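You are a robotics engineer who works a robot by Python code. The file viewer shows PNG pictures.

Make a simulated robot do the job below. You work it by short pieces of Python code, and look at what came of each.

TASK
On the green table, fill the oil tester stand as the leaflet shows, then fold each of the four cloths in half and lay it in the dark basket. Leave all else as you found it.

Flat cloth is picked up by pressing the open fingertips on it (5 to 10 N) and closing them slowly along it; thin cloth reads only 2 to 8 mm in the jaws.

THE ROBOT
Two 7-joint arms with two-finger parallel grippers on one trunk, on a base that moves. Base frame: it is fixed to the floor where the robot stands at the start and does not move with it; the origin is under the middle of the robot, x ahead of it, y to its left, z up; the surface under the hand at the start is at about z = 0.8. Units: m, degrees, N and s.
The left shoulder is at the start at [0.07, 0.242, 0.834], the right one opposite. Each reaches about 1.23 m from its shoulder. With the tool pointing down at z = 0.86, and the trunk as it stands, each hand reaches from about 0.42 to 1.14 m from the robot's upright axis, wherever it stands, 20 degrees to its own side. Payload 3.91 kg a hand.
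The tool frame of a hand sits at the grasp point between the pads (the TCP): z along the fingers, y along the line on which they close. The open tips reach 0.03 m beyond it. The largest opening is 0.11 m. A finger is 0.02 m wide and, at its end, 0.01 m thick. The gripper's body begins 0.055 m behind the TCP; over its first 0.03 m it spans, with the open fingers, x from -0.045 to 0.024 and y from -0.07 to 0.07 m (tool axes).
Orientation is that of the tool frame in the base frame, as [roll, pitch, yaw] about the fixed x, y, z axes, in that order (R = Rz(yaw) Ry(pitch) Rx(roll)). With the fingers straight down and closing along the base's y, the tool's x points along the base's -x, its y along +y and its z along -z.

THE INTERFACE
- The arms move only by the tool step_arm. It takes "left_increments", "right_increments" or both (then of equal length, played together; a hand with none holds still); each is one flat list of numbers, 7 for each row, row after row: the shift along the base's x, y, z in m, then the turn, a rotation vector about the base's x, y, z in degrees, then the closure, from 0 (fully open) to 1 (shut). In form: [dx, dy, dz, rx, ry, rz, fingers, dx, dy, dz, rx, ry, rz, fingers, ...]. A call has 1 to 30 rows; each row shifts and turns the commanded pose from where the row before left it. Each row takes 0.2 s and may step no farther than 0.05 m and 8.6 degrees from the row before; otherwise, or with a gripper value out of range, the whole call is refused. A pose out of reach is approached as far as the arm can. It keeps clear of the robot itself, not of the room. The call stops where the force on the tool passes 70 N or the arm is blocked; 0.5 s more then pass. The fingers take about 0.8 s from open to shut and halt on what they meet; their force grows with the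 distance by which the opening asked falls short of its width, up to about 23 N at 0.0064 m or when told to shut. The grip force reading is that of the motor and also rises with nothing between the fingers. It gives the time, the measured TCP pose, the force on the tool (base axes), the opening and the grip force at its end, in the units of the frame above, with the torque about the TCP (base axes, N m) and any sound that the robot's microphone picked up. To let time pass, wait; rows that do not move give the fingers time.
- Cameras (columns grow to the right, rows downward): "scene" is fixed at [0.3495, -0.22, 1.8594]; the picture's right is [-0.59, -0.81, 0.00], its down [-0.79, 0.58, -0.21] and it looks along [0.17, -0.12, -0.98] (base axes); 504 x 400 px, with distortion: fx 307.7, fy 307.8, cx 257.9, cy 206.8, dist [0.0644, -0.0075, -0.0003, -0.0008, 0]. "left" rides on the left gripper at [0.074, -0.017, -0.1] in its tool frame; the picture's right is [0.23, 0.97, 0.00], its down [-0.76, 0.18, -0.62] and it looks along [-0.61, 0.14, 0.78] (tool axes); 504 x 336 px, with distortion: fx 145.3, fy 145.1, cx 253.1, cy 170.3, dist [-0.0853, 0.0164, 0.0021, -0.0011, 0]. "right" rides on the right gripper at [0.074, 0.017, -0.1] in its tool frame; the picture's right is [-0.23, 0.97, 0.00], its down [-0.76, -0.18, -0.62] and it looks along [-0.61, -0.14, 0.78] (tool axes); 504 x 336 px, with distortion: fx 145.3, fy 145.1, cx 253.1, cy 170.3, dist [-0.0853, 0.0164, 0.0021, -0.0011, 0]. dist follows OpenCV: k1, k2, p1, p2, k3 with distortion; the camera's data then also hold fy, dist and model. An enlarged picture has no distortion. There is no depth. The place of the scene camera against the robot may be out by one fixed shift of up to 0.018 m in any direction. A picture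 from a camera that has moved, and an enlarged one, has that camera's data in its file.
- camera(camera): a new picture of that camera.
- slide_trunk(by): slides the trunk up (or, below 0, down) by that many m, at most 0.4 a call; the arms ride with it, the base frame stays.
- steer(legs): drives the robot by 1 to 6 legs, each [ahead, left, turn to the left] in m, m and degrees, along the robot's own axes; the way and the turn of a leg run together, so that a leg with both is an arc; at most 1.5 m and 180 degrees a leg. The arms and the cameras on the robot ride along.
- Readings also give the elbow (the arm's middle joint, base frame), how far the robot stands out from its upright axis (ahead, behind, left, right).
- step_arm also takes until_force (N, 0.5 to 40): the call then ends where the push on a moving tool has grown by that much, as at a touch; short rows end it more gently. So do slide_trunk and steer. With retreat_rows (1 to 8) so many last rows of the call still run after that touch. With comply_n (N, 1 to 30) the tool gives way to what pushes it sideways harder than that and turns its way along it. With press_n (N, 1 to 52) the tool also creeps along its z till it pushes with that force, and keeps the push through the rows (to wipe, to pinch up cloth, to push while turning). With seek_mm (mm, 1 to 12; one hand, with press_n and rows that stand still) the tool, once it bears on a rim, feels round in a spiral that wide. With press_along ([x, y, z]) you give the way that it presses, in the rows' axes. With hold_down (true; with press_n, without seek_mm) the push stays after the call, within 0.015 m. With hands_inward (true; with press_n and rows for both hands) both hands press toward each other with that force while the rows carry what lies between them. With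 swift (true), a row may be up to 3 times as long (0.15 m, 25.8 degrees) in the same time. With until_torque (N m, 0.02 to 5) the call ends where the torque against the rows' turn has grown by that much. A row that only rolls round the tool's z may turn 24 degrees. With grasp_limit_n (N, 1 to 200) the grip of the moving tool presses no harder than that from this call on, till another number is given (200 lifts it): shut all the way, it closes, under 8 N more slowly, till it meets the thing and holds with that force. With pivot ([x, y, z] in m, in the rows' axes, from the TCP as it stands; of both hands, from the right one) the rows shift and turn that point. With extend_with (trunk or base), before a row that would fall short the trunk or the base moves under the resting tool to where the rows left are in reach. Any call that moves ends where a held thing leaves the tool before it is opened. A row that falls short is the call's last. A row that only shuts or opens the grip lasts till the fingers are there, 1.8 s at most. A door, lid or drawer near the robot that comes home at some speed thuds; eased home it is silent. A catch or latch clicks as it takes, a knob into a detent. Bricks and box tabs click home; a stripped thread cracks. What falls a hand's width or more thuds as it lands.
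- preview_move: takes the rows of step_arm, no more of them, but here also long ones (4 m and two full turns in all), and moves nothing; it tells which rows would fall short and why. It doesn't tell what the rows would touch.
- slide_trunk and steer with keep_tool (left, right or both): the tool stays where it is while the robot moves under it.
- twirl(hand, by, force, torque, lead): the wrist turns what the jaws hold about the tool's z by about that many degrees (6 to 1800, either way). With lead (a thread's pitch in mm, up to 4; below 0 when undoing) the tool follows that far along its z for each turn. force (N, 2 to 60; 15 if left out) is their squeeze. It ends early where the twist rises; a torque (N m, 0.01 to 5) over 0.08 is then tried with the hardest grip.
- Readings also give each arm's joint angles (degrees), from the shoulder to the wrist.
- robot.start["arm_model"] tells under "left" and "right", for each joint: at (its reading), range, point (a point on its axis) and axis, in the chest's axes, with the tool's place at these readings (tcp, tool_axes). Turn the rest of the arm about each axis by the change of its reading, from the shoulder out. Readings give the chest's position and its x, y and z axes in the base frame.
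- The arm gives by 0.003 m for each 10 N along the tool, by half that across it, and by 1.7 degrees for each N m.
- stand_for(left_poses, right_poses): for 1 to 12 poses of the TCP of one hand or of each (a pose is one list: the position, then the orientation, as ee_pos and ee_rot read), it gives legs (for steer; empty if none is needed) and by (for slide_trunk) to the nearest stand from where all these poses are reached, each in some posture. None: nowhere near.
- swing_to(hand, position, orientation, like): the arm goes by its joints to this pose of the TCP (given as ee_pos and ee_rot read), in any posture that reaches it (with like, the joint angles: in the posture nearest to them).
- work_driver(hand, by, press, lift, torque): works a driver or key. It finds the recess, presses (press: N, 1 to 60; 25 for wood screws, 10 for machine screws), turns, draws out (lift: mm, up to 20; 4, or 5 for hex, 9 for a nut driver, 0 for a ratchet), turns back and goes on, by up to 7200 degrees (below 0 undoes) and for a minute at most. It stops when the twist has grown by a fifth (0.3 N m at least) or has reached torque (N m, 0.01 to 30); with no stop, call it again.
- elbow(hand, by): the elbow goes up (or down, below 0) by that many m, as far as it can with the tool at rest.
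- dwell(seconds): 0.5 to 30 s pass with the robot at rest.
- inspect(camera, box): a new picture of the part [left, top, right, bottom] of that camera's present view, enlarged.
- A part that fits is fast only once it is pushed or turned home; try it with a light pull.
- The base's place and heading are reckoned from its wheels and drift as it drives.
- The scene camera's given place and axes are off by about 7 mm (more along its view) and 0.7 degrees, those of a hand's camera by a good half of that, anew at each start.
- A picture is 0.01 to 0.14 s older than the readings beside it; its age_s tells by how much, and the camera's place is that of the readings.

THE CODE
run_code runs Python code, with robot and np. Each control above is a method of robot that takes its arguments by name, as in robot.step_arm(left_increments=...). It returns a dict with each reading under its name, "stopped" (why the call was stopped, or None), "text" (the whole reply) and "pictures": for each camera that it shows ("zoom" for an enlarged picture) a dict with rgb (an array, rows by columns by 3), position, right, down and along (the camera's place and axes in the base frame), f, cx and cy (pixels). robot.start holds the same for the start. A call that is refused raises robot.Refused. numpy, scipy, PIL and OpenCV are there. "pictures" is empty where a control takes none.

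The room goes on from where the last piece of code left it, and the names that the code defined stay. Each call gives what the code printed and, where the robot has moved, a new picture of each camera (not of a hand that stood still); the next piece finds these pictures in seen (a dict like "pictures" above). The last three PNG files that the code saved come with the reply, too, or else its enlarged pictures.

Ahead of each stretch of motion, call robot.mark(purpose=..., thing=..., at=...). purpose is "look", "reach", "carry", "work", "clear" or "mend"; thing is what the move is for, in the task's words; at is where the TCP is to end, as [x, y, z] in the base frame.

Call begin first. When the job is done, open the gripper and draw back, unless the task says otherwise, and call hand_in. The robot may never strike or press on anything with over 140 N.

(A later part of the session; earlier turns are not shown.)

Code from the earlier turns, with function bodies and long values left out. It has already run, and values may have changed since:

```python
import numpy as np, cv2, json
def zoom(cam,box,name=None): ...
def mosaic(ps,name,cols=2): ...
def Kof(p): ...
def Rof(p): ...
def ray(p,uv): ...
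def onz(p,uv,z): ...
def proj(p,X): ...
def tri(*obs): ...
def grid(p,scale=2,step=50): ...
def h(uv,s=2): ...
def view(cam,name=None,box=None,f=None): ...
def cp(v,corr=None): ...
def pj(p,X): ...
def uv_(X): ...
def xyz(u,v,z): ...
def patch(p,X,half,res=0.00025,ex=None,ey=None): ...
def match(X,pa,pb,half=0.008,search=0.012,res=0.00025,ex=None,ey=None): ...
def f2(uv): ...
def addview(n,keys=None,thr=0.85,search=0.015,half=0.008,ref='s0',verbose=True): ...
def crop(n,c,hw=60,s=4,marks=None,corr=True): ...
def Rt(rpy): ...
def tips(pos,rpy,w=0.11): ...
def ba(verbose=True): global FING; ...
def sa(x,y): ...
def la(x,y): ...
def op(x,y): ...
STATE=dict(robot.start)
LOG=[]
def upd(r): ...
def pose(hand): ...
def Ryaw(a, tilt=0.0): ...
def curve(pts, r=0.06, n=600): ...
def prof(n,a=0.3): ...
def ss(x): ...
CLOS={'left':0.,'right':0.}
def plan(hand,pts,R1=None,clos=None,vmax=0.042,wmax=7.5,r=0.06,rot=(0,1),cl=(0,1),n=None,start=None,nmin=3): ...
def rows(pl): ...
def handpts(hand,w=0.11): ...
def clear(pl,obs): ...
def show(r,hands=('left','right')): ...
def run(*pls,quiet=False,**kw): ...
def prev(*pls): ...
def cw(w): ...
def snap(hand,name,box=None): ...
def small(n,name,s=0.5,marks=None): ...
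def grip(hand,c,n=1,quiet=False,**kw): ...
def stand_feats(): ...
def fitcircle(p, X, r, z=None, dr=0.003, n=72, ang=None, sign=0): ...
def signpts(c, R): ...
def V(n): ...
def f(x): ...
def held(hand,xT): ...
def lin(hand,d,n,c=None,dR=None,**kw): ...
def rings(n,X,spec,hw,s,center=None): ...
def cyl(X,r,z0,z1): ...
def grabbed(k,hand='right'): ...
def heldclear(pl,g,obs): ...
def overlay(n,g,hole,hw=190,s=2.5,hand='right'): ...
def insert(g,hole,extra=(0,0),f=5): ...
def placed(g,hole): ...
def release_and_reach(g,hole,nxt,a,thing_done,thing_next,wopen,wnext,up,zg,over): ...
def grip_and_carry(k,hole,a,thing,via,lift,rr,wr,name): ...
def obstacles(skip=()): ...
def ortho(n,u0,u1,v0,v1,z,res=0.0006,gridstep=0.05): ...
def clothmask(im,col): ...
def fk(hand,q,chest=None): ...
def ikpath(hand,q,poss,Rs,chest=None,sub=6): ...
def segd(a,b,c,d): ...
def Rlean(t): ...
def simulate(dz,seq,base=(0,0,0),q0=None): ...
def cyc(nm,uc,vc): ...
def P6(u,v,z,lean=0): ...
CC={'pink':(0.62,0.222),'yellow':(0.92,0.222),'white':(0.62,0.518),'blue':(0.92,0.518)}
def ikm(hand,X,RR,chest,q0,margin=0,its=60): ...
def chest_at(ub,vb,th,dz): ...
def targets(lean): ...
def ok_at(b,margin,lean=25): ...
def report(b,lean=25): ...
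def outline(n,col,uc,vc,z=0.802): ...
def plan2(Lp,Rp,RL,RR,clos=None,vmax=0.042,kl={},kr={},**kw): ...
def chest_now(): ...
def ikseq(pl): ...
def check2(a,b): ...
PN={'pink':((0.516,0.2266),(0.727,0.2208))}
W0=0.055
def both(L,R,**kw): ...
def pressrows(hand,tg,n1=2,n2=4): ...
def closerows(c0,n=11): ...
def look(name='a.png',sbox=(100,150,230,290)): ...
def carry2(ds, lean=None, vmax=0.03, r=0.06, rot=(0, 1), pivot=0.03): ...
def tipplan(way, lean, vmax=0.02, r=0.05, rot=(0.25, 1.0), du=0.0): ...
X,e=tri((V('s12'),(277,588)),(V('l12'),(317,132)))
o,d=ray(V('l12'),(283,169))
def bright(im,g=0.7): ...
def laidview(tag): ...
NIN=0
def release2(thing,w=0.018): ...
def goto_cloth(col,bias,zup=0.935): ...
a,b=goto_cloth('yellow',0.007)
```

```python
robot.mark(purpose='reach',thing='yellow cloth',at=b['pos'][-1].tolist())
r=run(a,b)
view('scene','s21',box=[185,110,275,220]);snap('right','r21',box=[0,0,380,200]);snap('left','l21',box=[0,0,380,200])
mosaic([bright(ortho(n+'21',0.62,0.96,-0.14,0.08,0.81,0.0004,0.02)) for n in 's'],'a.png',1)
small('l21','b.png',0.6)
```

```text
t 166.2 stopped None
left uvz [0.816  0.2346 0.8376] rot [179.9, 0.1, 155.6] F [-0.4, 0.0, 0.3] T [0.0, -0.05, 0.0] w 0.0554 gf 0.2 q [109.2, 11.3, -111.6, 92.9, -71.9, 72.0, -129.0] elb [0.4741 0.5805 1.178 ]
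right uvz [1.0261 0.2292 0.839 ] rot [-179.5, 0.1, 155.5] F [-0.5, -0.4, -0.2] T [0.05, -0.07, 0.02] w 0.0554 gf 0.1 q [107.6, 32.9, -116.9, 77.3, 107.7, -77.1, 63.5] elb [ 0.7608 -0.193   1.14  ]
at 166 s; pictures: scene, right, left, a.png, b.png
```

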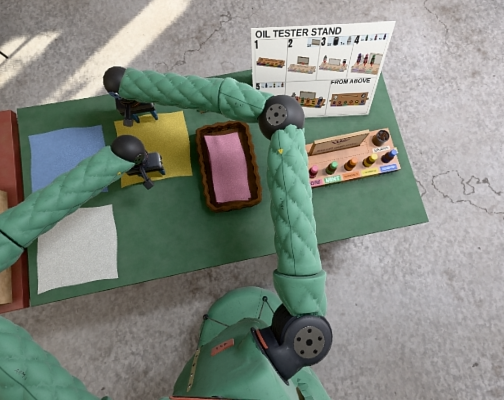

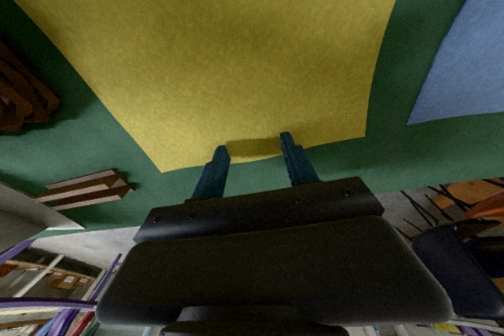

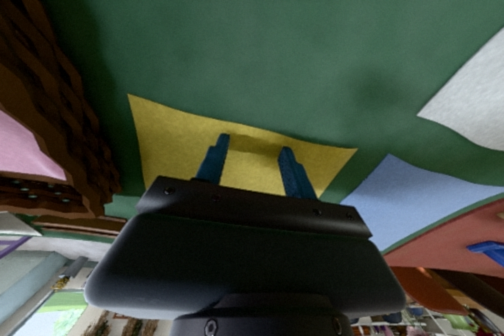

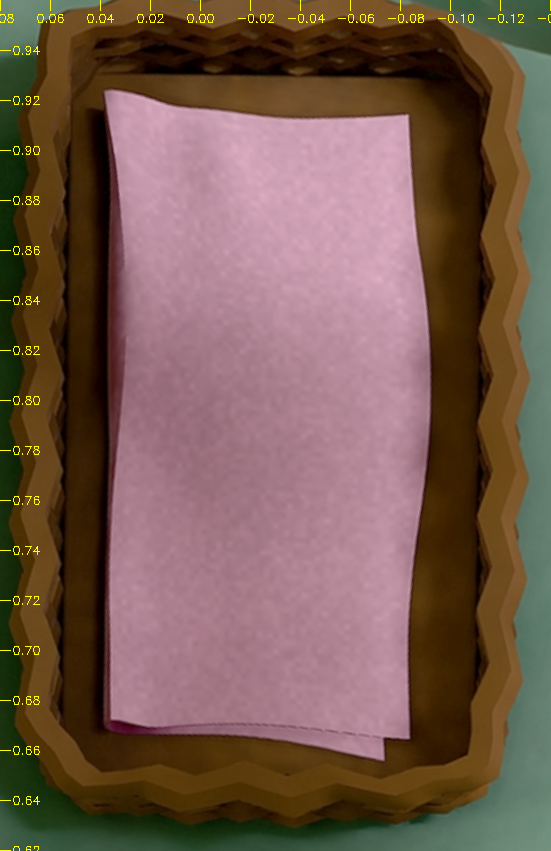

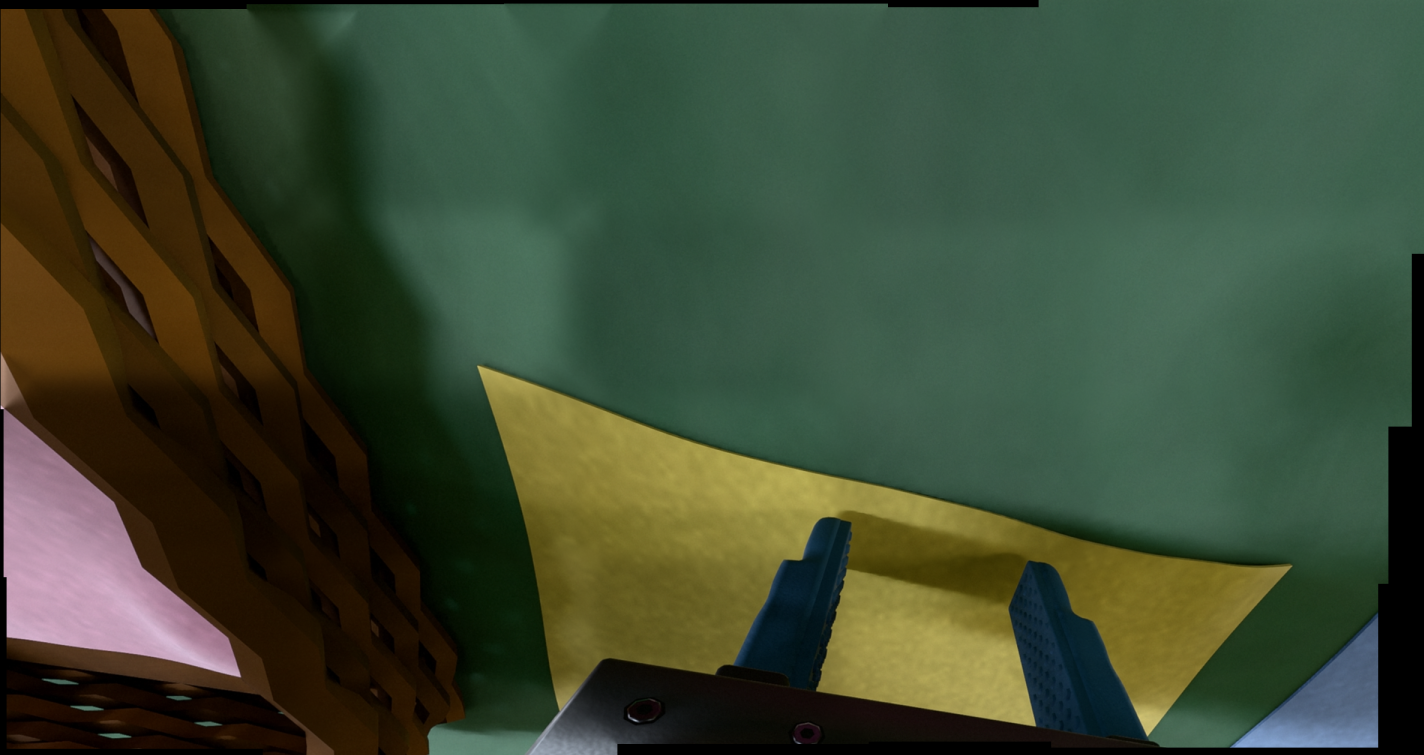

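```python
def pinch(col,bias,tag):
    (un,vn),(uf,vf)=PN[col]
    robot.mark(purpose='work',thing='pinch up the %s cloth on its middle line'%col,at=xyz(uf,vf+bias,0.831).tolist())
    r=both(pressrows('left',xyz(un,vn+bias,0.834),1,3),pressrows('right',xyz(uf,vf+bias,0.834),1,3),press_n=7)
    if min(r['left_wrist_force'][2],r['right_wrist_force'][2])<4.5:
        r=both(pressrows('left',pose('left')[0],1,2),pressrows('right',pose('right')[0],1,2),press_n=7)
    r=both(closerows(CLOS['left'],10)[:-1],closerows(CLOS['right'],10)[:-1],press_n=7)
    snap('left','l'+tag,box=[110,60,390,200]);snap('right','r'+tag,box=[110,0,400,200])
    uc,vc=CC[col]
    mosaic([bright(ortho('r'+tag,uf-0.09,uf+0.04,vc-0.14,vc+0.14,0.802,0.0003,0.02)),bright(ortho('l'+tag,un-0.04,un+0.06,vc-0.14,vc+0.14,0.802,0.0003,0.02))],'a.png',1)
    return r
r=pinch('yellow',0.007,'22')
```

```text
t 167.2 stopped None
left uvz [0.815  0.2346 0.8317] rot [180.0, 0.1, 155.6] F [-0.9, 1.3, 7.6] T [0.01, 0.02, -0.01] w 0.0554 gf 0.1 q [108.7, 11.2, -111.8, 92.9, -72.3, 71.7, -129.0] elb [0.475  0.5809 1.173 ]
right uvz [1.026  0.2279 0.8318] rot [-179.8, 0.2, 155.5] F [-1.9, -1.4, 7.8] T [0.15, -0.1, 0.03] w 0.0554 gf 0.1 q [106.9, 33.1, -116.7, 77.2, 107.3, -76.5, 63.4] elb [ 0.7622 -0.1935  1.1349]
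["left joints allow a turn about the tool's z of: [40.0, -320.0]", "right joints allow a turn about the tool's z of: [120.0, -230.0]"]
t 168.7 stopped stopped in row 2 (right hand): the held thing left the tool; the commanded pose is now the measured one
left uvz [0.8152 0.2344 0.832 ] rot [-180.0, -0.1, 155.6] F [1.1, 0.1, 1.5] T [-0.05, -0.06, 0.01] w 0.0427 gf 0.3 q [108.8, 11.3, -111.6, 93.0, -72.2, 71.9, -128.9] elb [0.475  0.5809 1.174 ]
right uvz [1.0267 0.2291 0.8321] rot [-179.8, 0.0, 155.6] F [-0.8, 0.2, 1.0] T [0.1, -0.05, 0.01] w 0.0429 gf 0.1 q [106.9, 33.0, -116.5, 77.2, 107.4, -76.8, 63.3] elb [ 0.7622 -0.1935  1.1349]
["left joints allow a turn about the tool's z of: [40.0, -320.0]", "right joints allow a turn about the tool's z of: [120.0, -230.0]", 'stopped in row 2 (right hand): the held thing left the tool; the commanded pose is now the measured one']
at 169 s; pictures: scene, right, left, a.png
```

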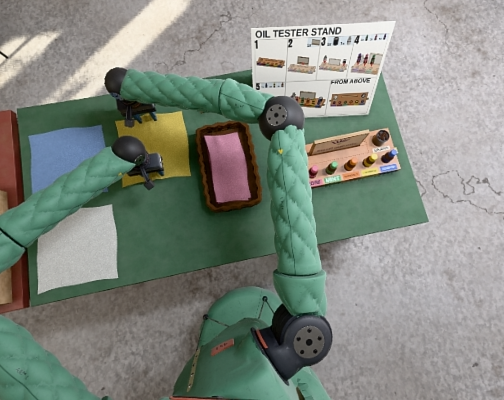

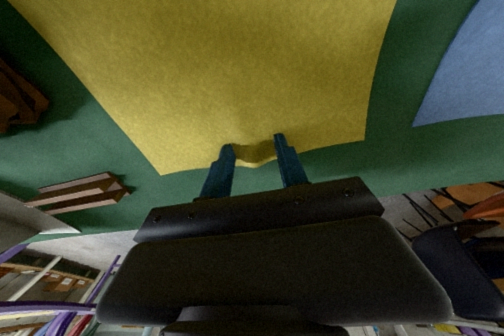

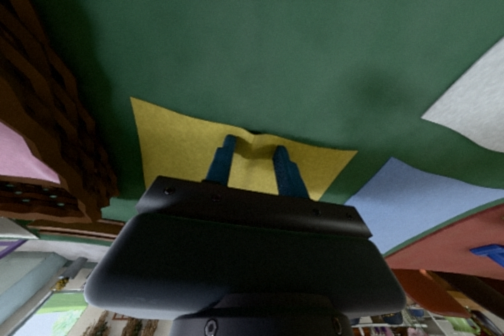

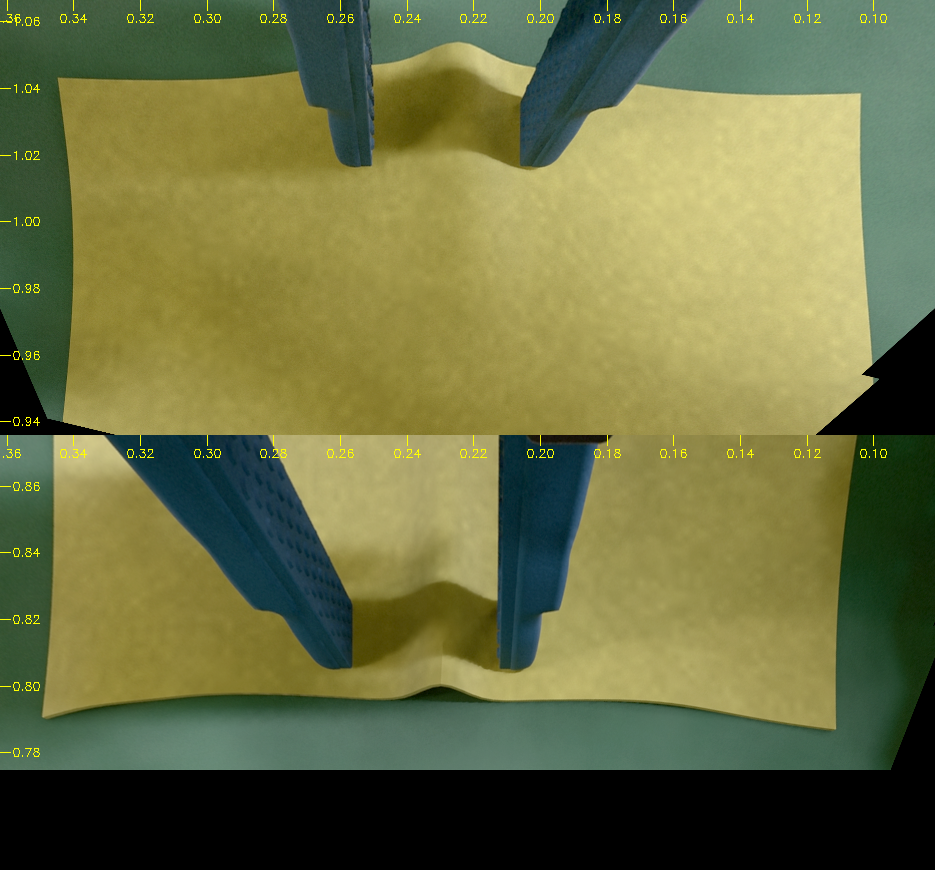

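```python
def finish_pinch(col,tag,tries=3):
    for k in range(tries):
        for h_ in('left','right'): CLOS[h_]=cw(STATE[h_+'_grip_width'])
        if max(STATE['left_grip_width'],STATE['right_grip_width'])<0.009 and min(STATE['left_gripper_force'],STATE['right_gripper_force'])>15: break
        if min(STATE['left_wrist_force'][2],STATE['right_wrist_force'][2])<4.5:
            both(pressrows('left',pose('left')[0],1,2),pressrows('right',pose('right')[0],1,2),press_n=7)
        n=max(2,int(round(max(STATE['left_grip_width'],STATE['right_grip_width'])/0.005)))
        both(closerows(CLOS['left'],n)[:-1],closerows(CLOS['right'],n)[:-1],press_n=7)
    snap('left','l'+tag,box=[110,60,390,200]);snap('right','r'+tag,box=[110,0,400,200])
    (un,vn),(uf,vf)=PN[col];uc,vc=CC[col]
    mosaic([bright(ortho('r'+tag,uf-0.09,uf+0.04,vc-0.14,vc+0.14,0.802,0.0003,0.02)),bright(ortho('l'+tag,un-0.04,un+0.06,vc-0.14,vc+0.14,0.802,0.0003,0.02))],'a.png',1)
finish_pinch('yellow','23')
```

```text
t 169.6 stopped None
left uvz [0.8153 0.2344 0.8317] rot [-180.0, -0.1, 155.6] F [-0.9, 1.8, 7.8] T [-0.01, 0.02, 0.0] w 0.0427 gf 0.0 q [108.6, 11.2, -111.7, 92.8, -72.3, 71.9, -129.0] elb [0.4759 0.5814 1.173 ]
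right uvz [1.0264 0.2291 0.8317] rot [-180.0, 0.3, 155.6] F [1.8, -1.4, 6.7] T [0.05, -0.1, 0.02] w 0.0429 gf 0.4 q [106.7, 33.1, -116.4, 77.2, 107.1, -76.4, 63.5] elb [ 0.7622 -0.1935  1.134 ]
["left joints allow a turn about the tool's z of: [40.0, -320.0]", "right joints allow a turn about the tool's z of: [120.0, -230.0]"]
t 176.9 stopped None
left uvz [0.8149 0.2328 0.8317] rot [-179.8, 0.1, 155.7] F [-0.9, -4.9, 7.1] T [-0.09, -0.01, 0.02] w 0.0042 gf 4.5 q [108.5, 11.3, -111.5, 92.9, -72.4, 71.7, -128.9] elb [0.4755 0.5823 1.171 ]
right uvz [1.0262 0.2278 0.8317] rot [-180.0, 0.5, 155.4] F [-2.2, -3.7, 7.3] T [-0.06, 0.01, -0.01] w 0.0031 gf 5.5 q [106.5, 33.3, -116.1, 77.4, 106.6, -76.6, 63.7] elb [ 0.763  -0.1953  1.132 ]
["left joints allow a turn about the tool's z of: [40.0, -320.0]", "right joints allow a turn about the tool's z of: [120.0, -230.0]"]
t 187.3 stopped None
left uvz [0.8149 0.2328 0.8317] rot [-179.8, 0.1, 155.7] F [-0.9, -4.8, 7.1] T [-0.09, -0.01, 0.02] w 0.0042 gf 4.6 q [108.5, 11.3, -111.5, 92.9, -72.4, 71.7, -128.9] elb [0.4755 0.5823 1.171 ]
right uvz [1.0262 0.2278 0.8317] rot [-180.0, 0.5, 155.4] F [-2.5, -3.8, 7.3] T [-0.06, 0.01, -0.01] w 0.0031 gf 5.8 q [106.4, 33.3, -115.8, 77.4, 106.4, -76.7, 63.8] elb [ 0.763  -0.1953  1.131 ]
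["left joints allow a turn about the tool's z of: [40.0, -320.0]", "right joints allow a turn about the tool's z of: [120.0, -230.0]"]
t 197.8 stopped None
left uvz [0.8149 0.2328 0.8317] rot [-179.8, 0.1, 155.7] F [-0.8, -4.7, 7.2] T [-0.09, 0.0, 0.02] w 0.0042 gf 5.2 q [108.5, 11.3, -111.5, 92.9, -72.4, 71.7, -128.9] elb [0.4755 0.5823 1.171 ]
right uvz [1.0262 0.2278 0.8317] rot [-180.0, 0.5, 155.4] F [-2.5, -4.0, 7.1] T [-0.05, 0.02, -0.01] w 0.0029 gf 6.0 q [106.4, 33.3, -115.8, 77.4, 106.4, -76.8, 63.8] elb [ 0.763  -0.1953  1.131 ]
["left joints allow a turn about the tool's z of: [40.0, -320.0]", "right joints allow a turn about the tool's z of: [120.0, -230.0]"]
at 198 s; pictures: scene, right, left, a.png
```

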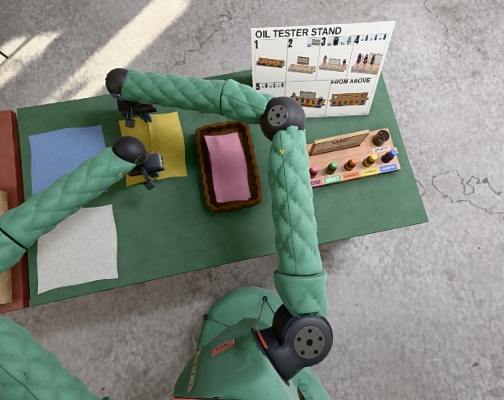

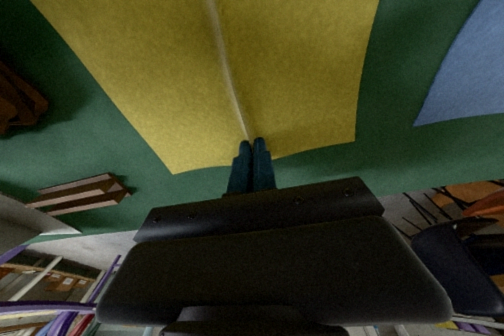

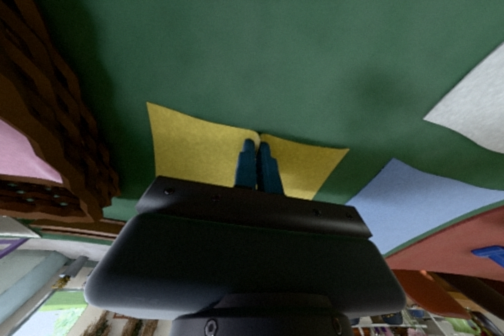

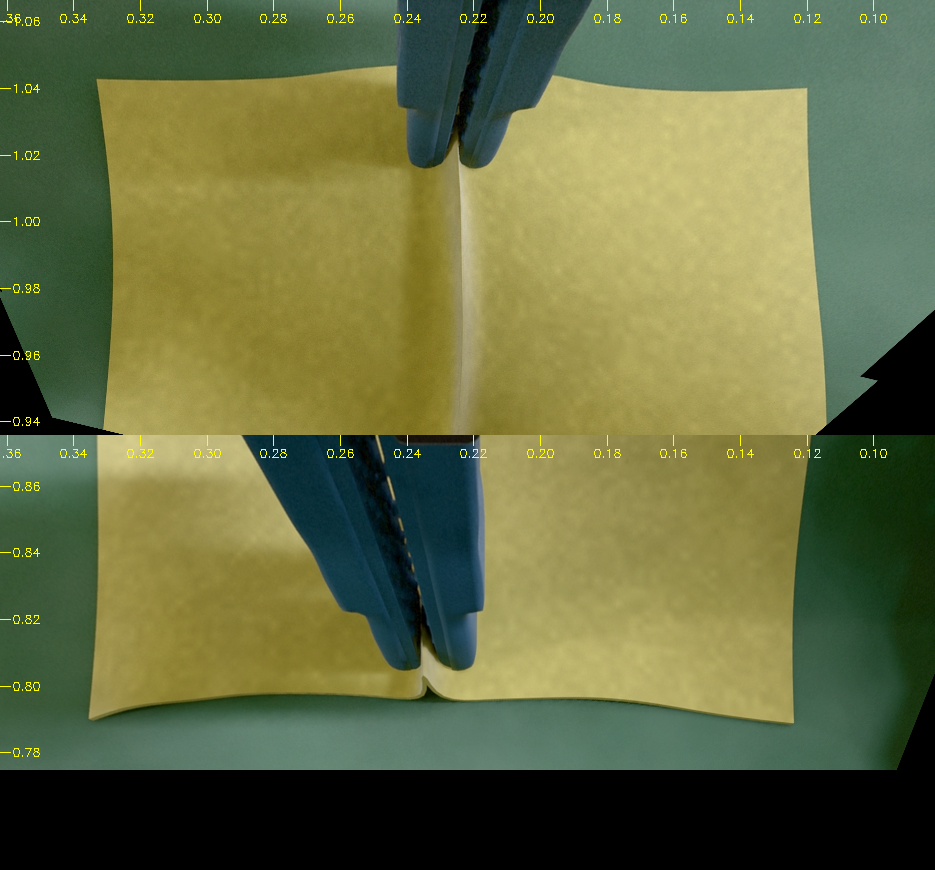

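```python
print(LOG[-1])
r=both([[0,0,0.001,0,0,0,1.0]],[[0,0,0.001,0,0,0,1.0]])
```

```text
clock: 197.8
left_ee_pos: [0.8385, -0.1232, 0.8317]
left_ee_rot: [-179.8, 0.1, 155.7]
left_wrist_force: [-0.8, -4.7, 7.2]
left_mean force: [-0.89, -4.66, 7.12]
left_torque: [-0.09, 0.0, 0.02]
left_grip_width: 0.0042
left_gripper_force: 5.2
left_joint angles: [108.5, 11.3, -111.5, 92.9, -72.4, 71.7, -128.9]
left_elbow: [0.673, 0.335, 1.171]
right_ee_pos: [1.029, -0.2147, 0.8317]
right_ee_rot: [-180.0, 0.5, 155.4]
right_wrist_force: [-2.5, -4.0, 7.1]
right_mean force: [-2.55, -3.92, 7.1]
right_torque: [-0.05, 0.02, -0.01]
right_grip_width: 0.0029
right_gripper_force: 6.0
right_joint angles: [106.4, 33.3, -115.8, 77.4, 106.4, -76.8, 63.8]
right_elbow: [0.615, -0.492, 1.131]
left joints allow a turn about the tool's z of: [40.0, -320.0]
right joints allow a turn about the tool's z of: [120.0, -230.0]
trunk travel left (down, up): [-0.459, 0.481]
robot x, y, heading: [0.0885, 0.0195, -0.2]
stands out: [1.0, 0.27, 0.4, 0.61]
chest position: [0.0991, 0.0172, 1.013]
chest axes: [[1.0, 0.0, -0.0098], [0.0001, 1.0, 0.0027], [0.0098, -0.0027, 0.9999]]
t 198.1 stopped None
left uvz [0.8153 0.2332 0.8317] rot [-179.8, 0.0, 155.7] F [-3.0, -3.2, 5.2] T [-0.07, 0.07, 0.02] w 0.0042 gf 4.2 q [108.5, 11.3, -111.5, 92.8, -72.3, 71.9, -129.0] elb [0.4759 0.5814 1.171 ]
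right uvz [1.0262 0.2279 0.8318] rot [-180.0, 0.4, 155.4] F [-2.6, -3.9, 5.6] T [-0.04, 0.02, -0.01] w 0.0029 gf 5.8 q [106.4, 33.3, -115.7, 77.4, 106.4, -76.8, 63.8] elb [ 0.763  -0.1953  1.131 ]
["left joints allow a turn about the tool's z of: [40.0, -320.0]", "right joints allow a turn about the tool's z of: [120.0, -230.0]"]
at 198 s; pictures: scene
```

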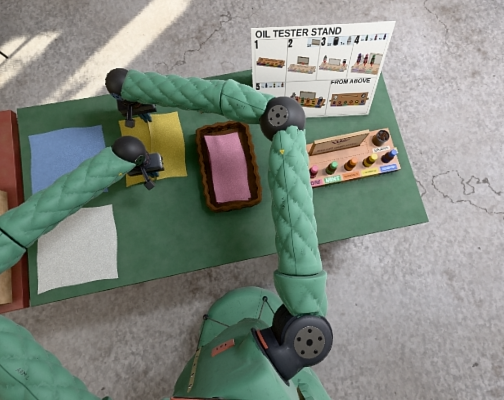

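```python
r=both([[0,0,0.0015,0,0,0,1.0],[0,0,0,0,0,0,1.0]],[[0,0,0.0015,0,0,0,1.0],[0,0,0,0,0,0,1.0]])
look()
```

```text
t 198.6 stopped None
left uvz [0.815  0.2337 0.8319] rot [-179.9, 0.0, 155.7] F [-0.9, -2.4, 2.1] T [-0.06, -0.03, 0.01] w 0.0033 gf 3.0 q [108.6, 11.3, -111.5, 93.0, -72.3, 71.9, -128.8] elb [0.4746 0.5819 1.172 ]
right uvz [1.0264 0.2288 0.8318] rot [180.0, 0.4, 155.5] F [-1.6, -2.5, 3.0] T [-0.02, 0.04, -0.01] w 0.0029 gf 5.5 q [106.4, 33.4, -115.7, 77.4, 106.5, -76.9, 63.8] elb [ 0.763  -0.1953  1.131 ]
["left joints allow a turn about the tool's z of: [40.0, -320.0]", "right joints allow a turn about the tool's z of: [120.0, -230.0]"]
at 199 s; pictures: scene, a.png
```

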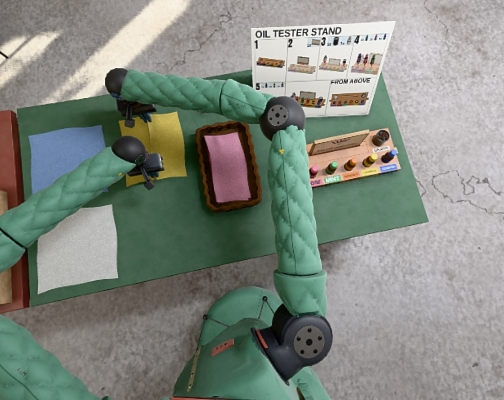

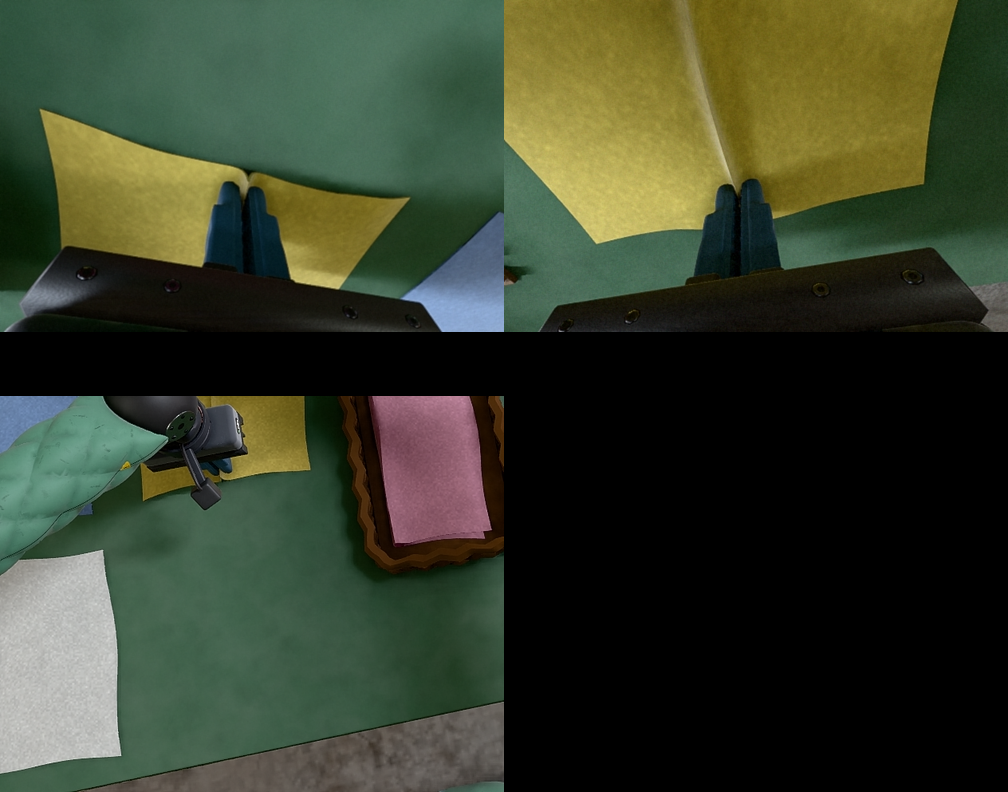

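```python
r=both([[0,0,0,0,0,0,1.0]],[[0,0,0,0,0,0,1.0]],grasp_limit_n=22)
```

```text
t 198.9 stopped None
left uvz [0.8149 0.2338 0.8319] rot [180.0, 0.0, 155.7] F [-0.1, -1.9, 1.2] T [-0.02, -0.03, 0.0] w 0.0031 gf 2.6 q [108.6, 11.3, -111.5, 93.0, -72.4, 71.9, -128.8] elb [0.4746 0.5819 1.172 ]
right uvz [1.0262 0.2288 0.8319] rot [179.9, 0.4, 155.5] F [-0.1, -1.8, 1.7] T [0.0, 0.0, 0.0] w 0.0029 gf 5.2 q [106.4, 33.4, -115.7, 77.5, 106.4, -76.8, 63.8] elb [ 0.7621 -0.1957  1.131 ]
["left joints allow a turn about the tool's z of: [40.0, -320.0]", "right joints allow a turn about the tool's z of: [120.0, -230.0]"]
at 199 s; pictures: scene
```

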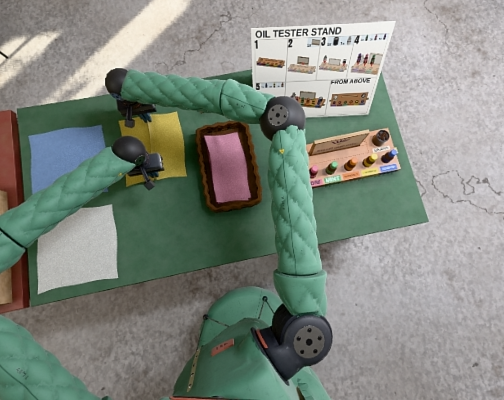

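```python
rw=[[0,0,-0.001,0,0,0,1.0],[0,0,0,0,0,0,1.0],[0,0,0,0,0,0,cw(0.013)],[0,0,0,0,0,0,1.0],[0,0,0,0,0,0,1.0]]
r=both(rw,rw,press_n=6,grasp_limit_n=200)
def pinchview(col,tag):
    snap('left','l'+tag,box=[110,60,390,200]);snap('right','r'+tag,box=[110,0,400,200])
    (un,vn),(uf,vf)=PN[col];uc,vc=CC[col]
    mosaic([bright(ortho('r'+tag,uf-0.09,uf+0.04,vc-0.14,vc+0.14,0.802,0.0003,0.02)),bright(ortho('l'+tag,un-0.04,un+0.06,vc-0.14,vc+0.14,0.802,0.0003,0.02))],'a.png',1)
pinchview('yellow','24')
```

```text
t 205.3 stopped None
left uvz [0.8155 0.2344 0.8317] rot [-179.9, -0.3, 155.8] F [-2.0, -0.1, 5.8] T [0.06, 0.03, 0.0] w 0.0024 gf 23.2 q [108.4, 11.3, -111.4, 92.6, -72.2, 72.2, -129.0] elb [0.4759 0.5814 1.17  ]
right uvz [1.026  0.2292 0.8317] rot [-179.9, 0.4, 155.5] F [-0.7, -0.4, 6.0] T [0.05, -0.04, 0.0] w 0.0033 gf 3.6 q [106.3, 33.2, -115.6, 77.3, 106.4, -77.0, 63.7] elb [ 0.7626 -0.1944  1.13  ]
["left joints allow a turn about the tool's z of: [40.0, -320.0]", "right joints allow a turn about the tool's z of: [120.0, -230.0]"]
at 205 s; pictures: scene, a.png
```

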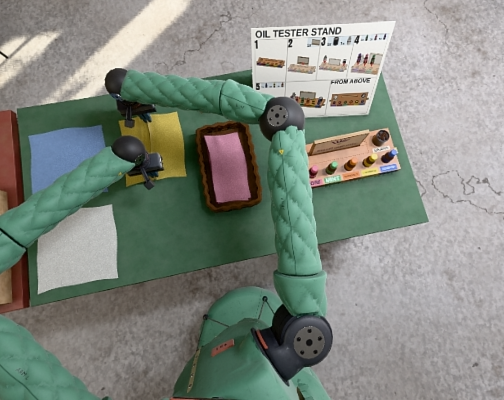

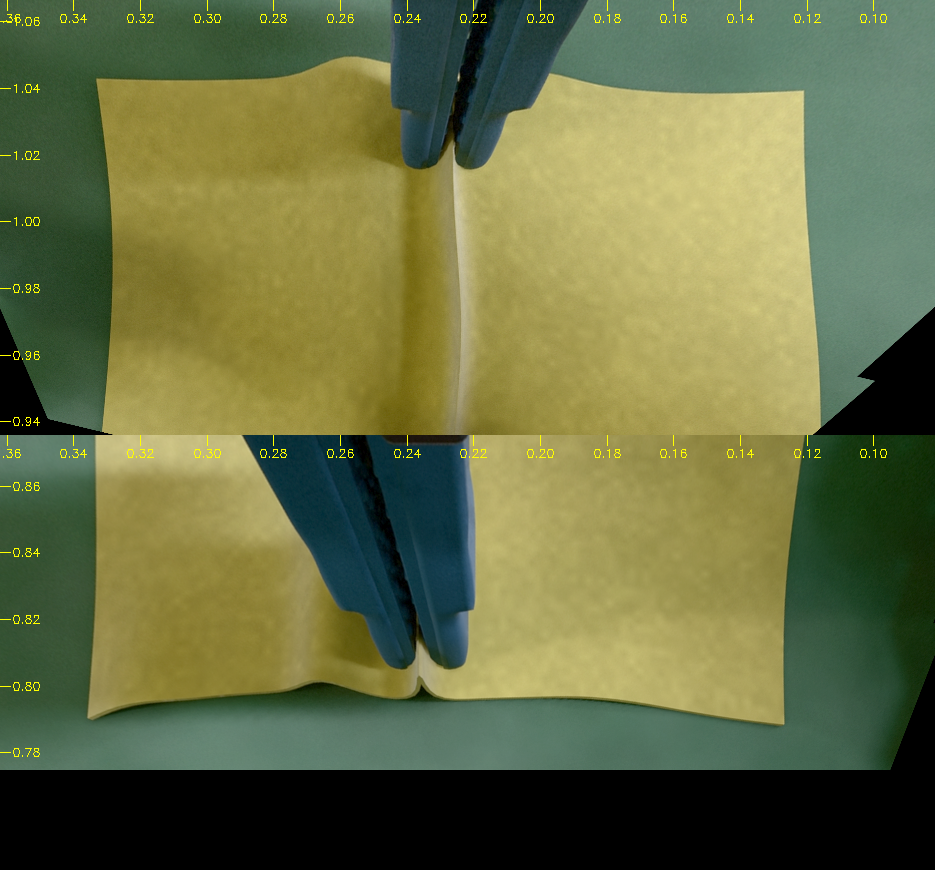

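```python
r=upd(robot.step_arm(right_increments=[0,0,0,0,0,0,cw(0.007),0,0,0,0,0,0,1.0]));CLOS['right']=1.0;show(r)
pinchview('yellow','25')
```

```text
t 212.5 stopped None
left uvz [0.8155 0.2344 0.8317] rot [180.0, -0.3, 155.8] F [-2.2, -0.1, 6.2] T [0.09, 0.04, 0.01] w 0.0024 gf 23.2 q [108.4, 11.3, -111.4, 92.7, -72.2, 72.2, -128.9] elb [0.4759 0.5814 1.171 ]
right uvz [1.0259 0.2291 0.832 ] rot [179.9, 0.0, 155.5] F [0.9, -0.1, 1.8] T [0.04, -0.01, 0.0] w 0.0024 gf 17.9 q [106.2, 33.4, -115.4, 77.2, 106.6, -77.2, 63.6] elb [ 0.763  -0.1953  1.13  ]
at 212 s; pictures: scene, a.png
```

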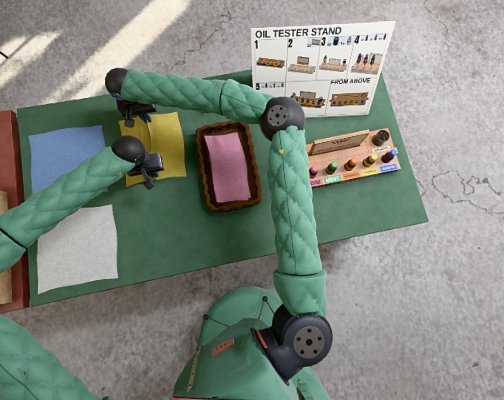

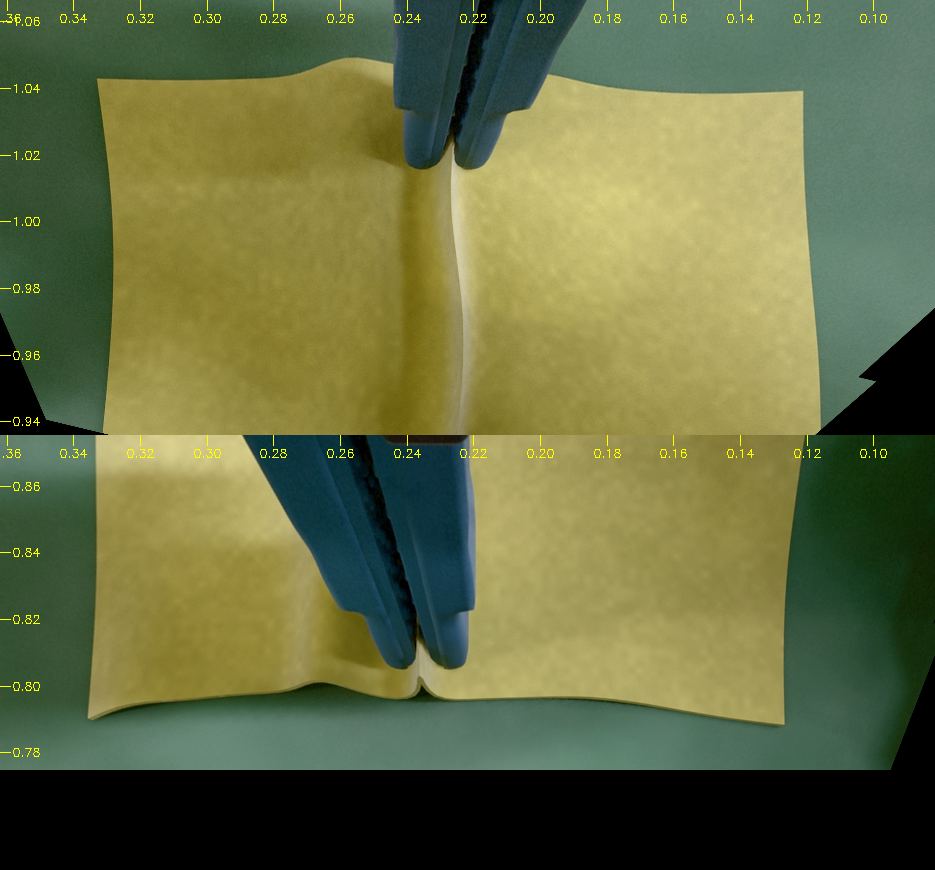

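```python
def lift_and_carry(col,vto,ztip=0.986,vmax=0.032):
    pl_,pr_=uv_(pose('left')[0]),uv_(pose('right')[0]);m=(pl_+pr_)/2
    du=0.7885-m[0];dv=vto-m[1];dz=ztip+0.03-m[2]
    a,b=carry2([(0,0,dz),(du,dv,dz)],lean=0,r=0.075,vmax=vmax)
    rp=check2(a,b)
    if 'every row is in reach' not in rp['text']: print('NOT RUN');return
    robot.mark(purpose='work',thing='fold the %s cloth in half by lifting its middle line'%col,at=b['pos'][-1].tolist())
    return run(a,b)
def hangview(tag):
    snap('left','l'+tag,box=[205,75,305,150]);snap('right','r'+tag,box=[200,0,300,170]);view('scene','s'+tag,box=[170,100,275,225])
    pl_,pr_=pose('left')[0],pose('right')[0]
    mosaic([bright(x) for x in(crop('s'+tag,pj(V('s'+tag),pl_-[0,0,0.1]),(100,110),2.5),crop('l'+tag,pj(V('l'+tag),pl_+xyz(-0.02,0,-0.09)),(100,110),2.5),crop('r'+tag,pj(V('r'+tag),pr_+xyz(0,0,-0.12)),(200,220),1.25))],'a.png',3)
r=lift_and_carry('yellow',0.044)
hangview('26')
```

```text
rows 17 hand gap [0.05 0.05 0.05 0.05 0.05 0.05 0.05 0.05 0.05 0.05 0.05 0.05 0.05 0.05 0.05 0.05 0.05 0.05] 
arm gap [0.06 0.06 0.06 0.06 0.06 0.06 0.06 0.06 0.06 0.06 0.06 0.06 0.06 0.06 0.06 0.06 0.06 0.06]
end q [ 123.    3.  -99.  102.  -59.   78. -112.] [ 125.   56. -114.  104.  110.  -91.   69.] err 0.0003 min elbow z 1.12
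room 0.105 0.12
every row is in reach
t 216.3 stopped None
left uvz [0.6831 0.0469 1.013 ] rot [-179.9, 0.3, 155.3] F [0.0, -0.3, -0.2] T [0.03, -0.05, 0.01] w 0.0024 gf 23.4 q [122.1, 3.6, -99.1, 102.3, -60.3, 77.4, -111.8] elb [0.459  0.4925 1.297 ]
right uvz [0.8947 0.0413 1.0116] rot [-179.7, 0.0, 155.6] F [-0.9, 0.1, -0.5] T [0.01, -0.07, 0.0] w 0.0024 gf 18.0 q [124.8, 55.6, -114.1, 104.1, 109.0, -90.8, 69.0] elb [ 0.6703 -0.4105  1.192 ]
at 217 s; pictures: scene, right, left, a.png
```

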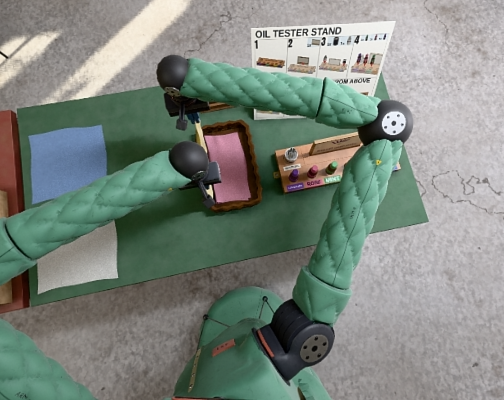

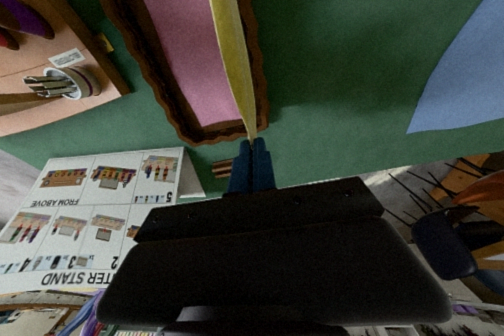

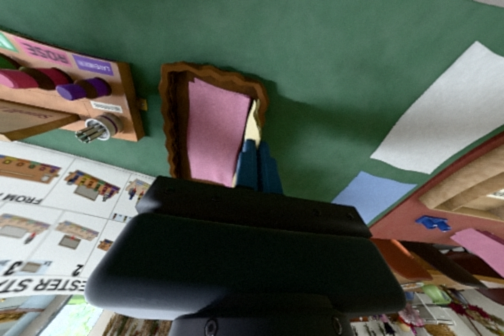

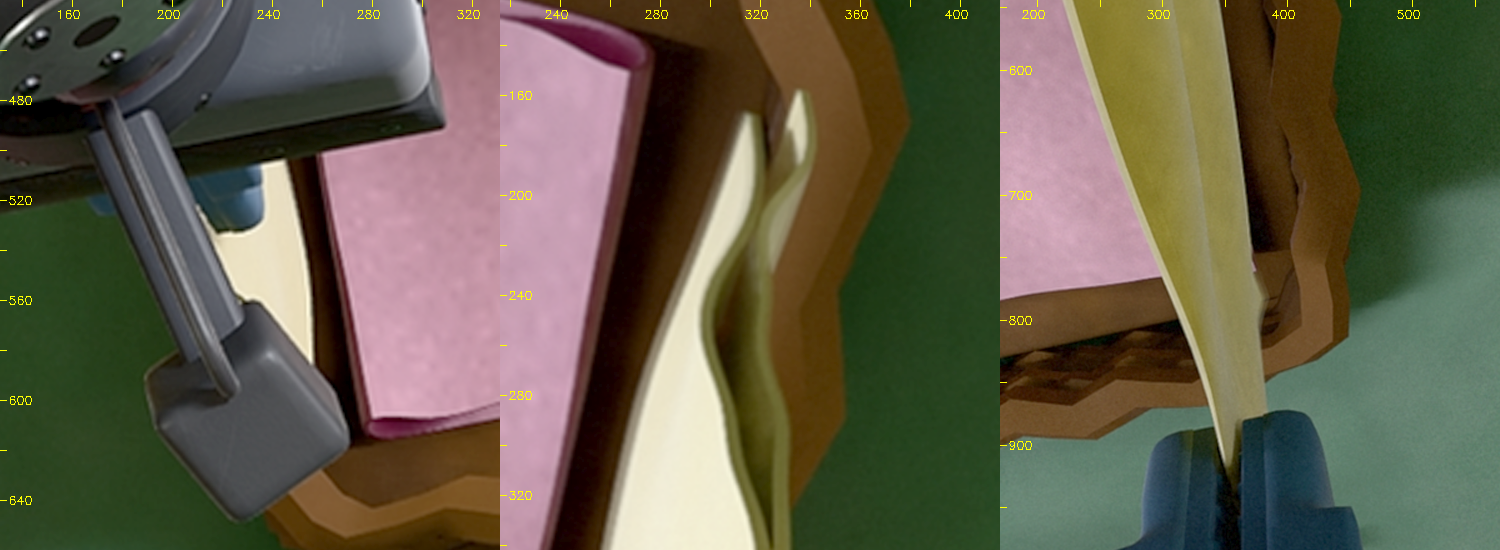

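```python
print('pink loop top',*[uv_(x) if i==0 else x for i,x in enumerate(tri((V('s26'),(279,607)),(V('l26'),(268,150))))])
for uv in((314,167),(335,158)): print(uv_(onz(V('l26'),uv,0.870)))
for uv in((225,500),(260,640),(300,760),(340,880)): print('ridge/edge',uv_(onz(V('r26'),uv,0.99)),uv_(onz(V('r26'),uv,0.87)))
small('s26','a.png',1.4);small('r26','b.png',0.8)
```

```text
pink loop top [0.6677 0.0345 0.8306] [0.0001, 0.0001]
[0.6608 0.0473 0.87  ]
[0.6571 0.0526 0.87  ]
ridge/edge [0.8242 0.0383 0.99  ] [0.829  0.0188 0.87  ]
ridge/edge [0.8409 0.0376 0.99  ] [0.8617 0.0175 0.87  ]
ridge/edge [0.8584 0.0384 0.99  ] [0.896  0.0191 0.87  ]
ridge/edge [0.8796 0.0394 0.99  ] [0.9374 0.021  0.87  ]
at 217 s; pictures: a.png, b.png
```

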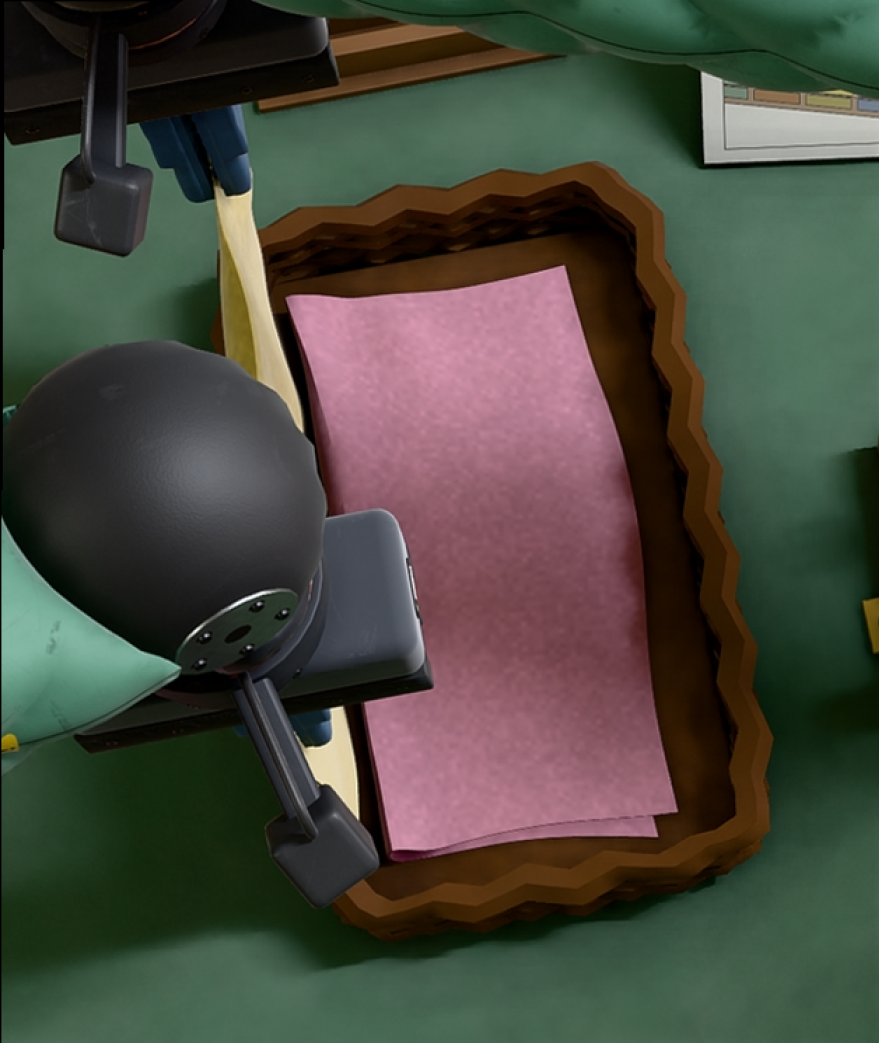

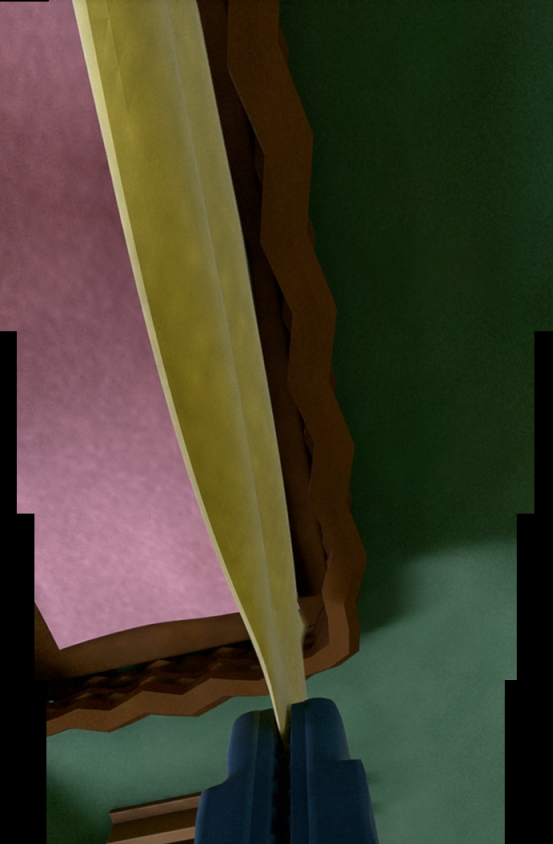

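```python
a,b=tipplan([(0.037,0.968),(0.036,0.943),(0.010,0.929),(-0.079,0.828)],10,vmax=0.015,r=[0.01,0.008,0.02],rot=(0.4,1.0))
rp=check2(a,b);print(uv_(a['pos']+np.array([R@[0,0,0.03] for R in a['R']]))[:,1:].round(3).tolist())
if 'every row is in reach' in rp['text']:
    robot.mark(purpose='carry',thing='folded yellow cloth into the dark basket',at=b['pos'][-1].tolist())
    r=run(a,b)
    NIN=1.5;laidview('27')
```

```text
rows 19 hand gap [0.06 0.06 0.06 0.06 0.06 0.06 0.06 0.06 0.06 0.06 0.06 0.06 0.06 0.06 0.06 0.06 0.06 0.06 0.06 0.06] 
arm gap [0.07 0.07 0.07 0.07 0.07 0.07 0.07 0.07 0.07 0.07 0.07 0.07 0.07 0.07 0.06 0.06 0.06 0.06 0.06 0.06]
end q [ 118.  -16. -107.   94.  -65.   75. -103.] [ 118.   74. -119.  111.  102.  -77.   59.] err 0.0002 min elbow z 1.08
room 0.025 0.025
every row is in reach
[[0.047, 0.983], [0.046, 0.982], [0.044, 0.978], [0.041, 0.971], [0.039, 0.96], [0.038, 0.947], [0.028, 0.938], [0.016, 0.93], [0.005, 0.921], [-0.004, 0.91], [-0.014, 0.899], [-0.023, 0.889], [-0.033, 0.878], [-0.042, 0.867], [-0.051, 0.857], [-0.06, 0.847], [-0.067, 0.839], [-0.073, 0.833], [-0.075, 0.83], [-0.076, 0.829]]
t 222.1 stopped None
left uvz [ 0.683  -0.0814  0.8582] rot [169.9, 0.2, 155.9] F [-0.3, 0.4, -0.4] T [-0.07, -0.04, -0.01] w 0.0024 gf 23.0 q [118.2, -15.9, -107.2, 94.6, -65.5, 74.8, -102.9] elb [0.5267 0.3256 1.246 ]
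right uvz [ 0.8942 -0.087   0.8569] rot [170.0, 0.2, 155.9] F [-0.1, 0.1, -0.1] T [-0.02, 0.03, 0.02] w 0.0024 gf 18.0 q [117.4, 73.5, -117.8, 111.4, 100.9, -77.2, 59.2] elb [ 0.6029 -0.5309  1.084 ]
at 222 s; pictures: scene, right, left, a.png
```

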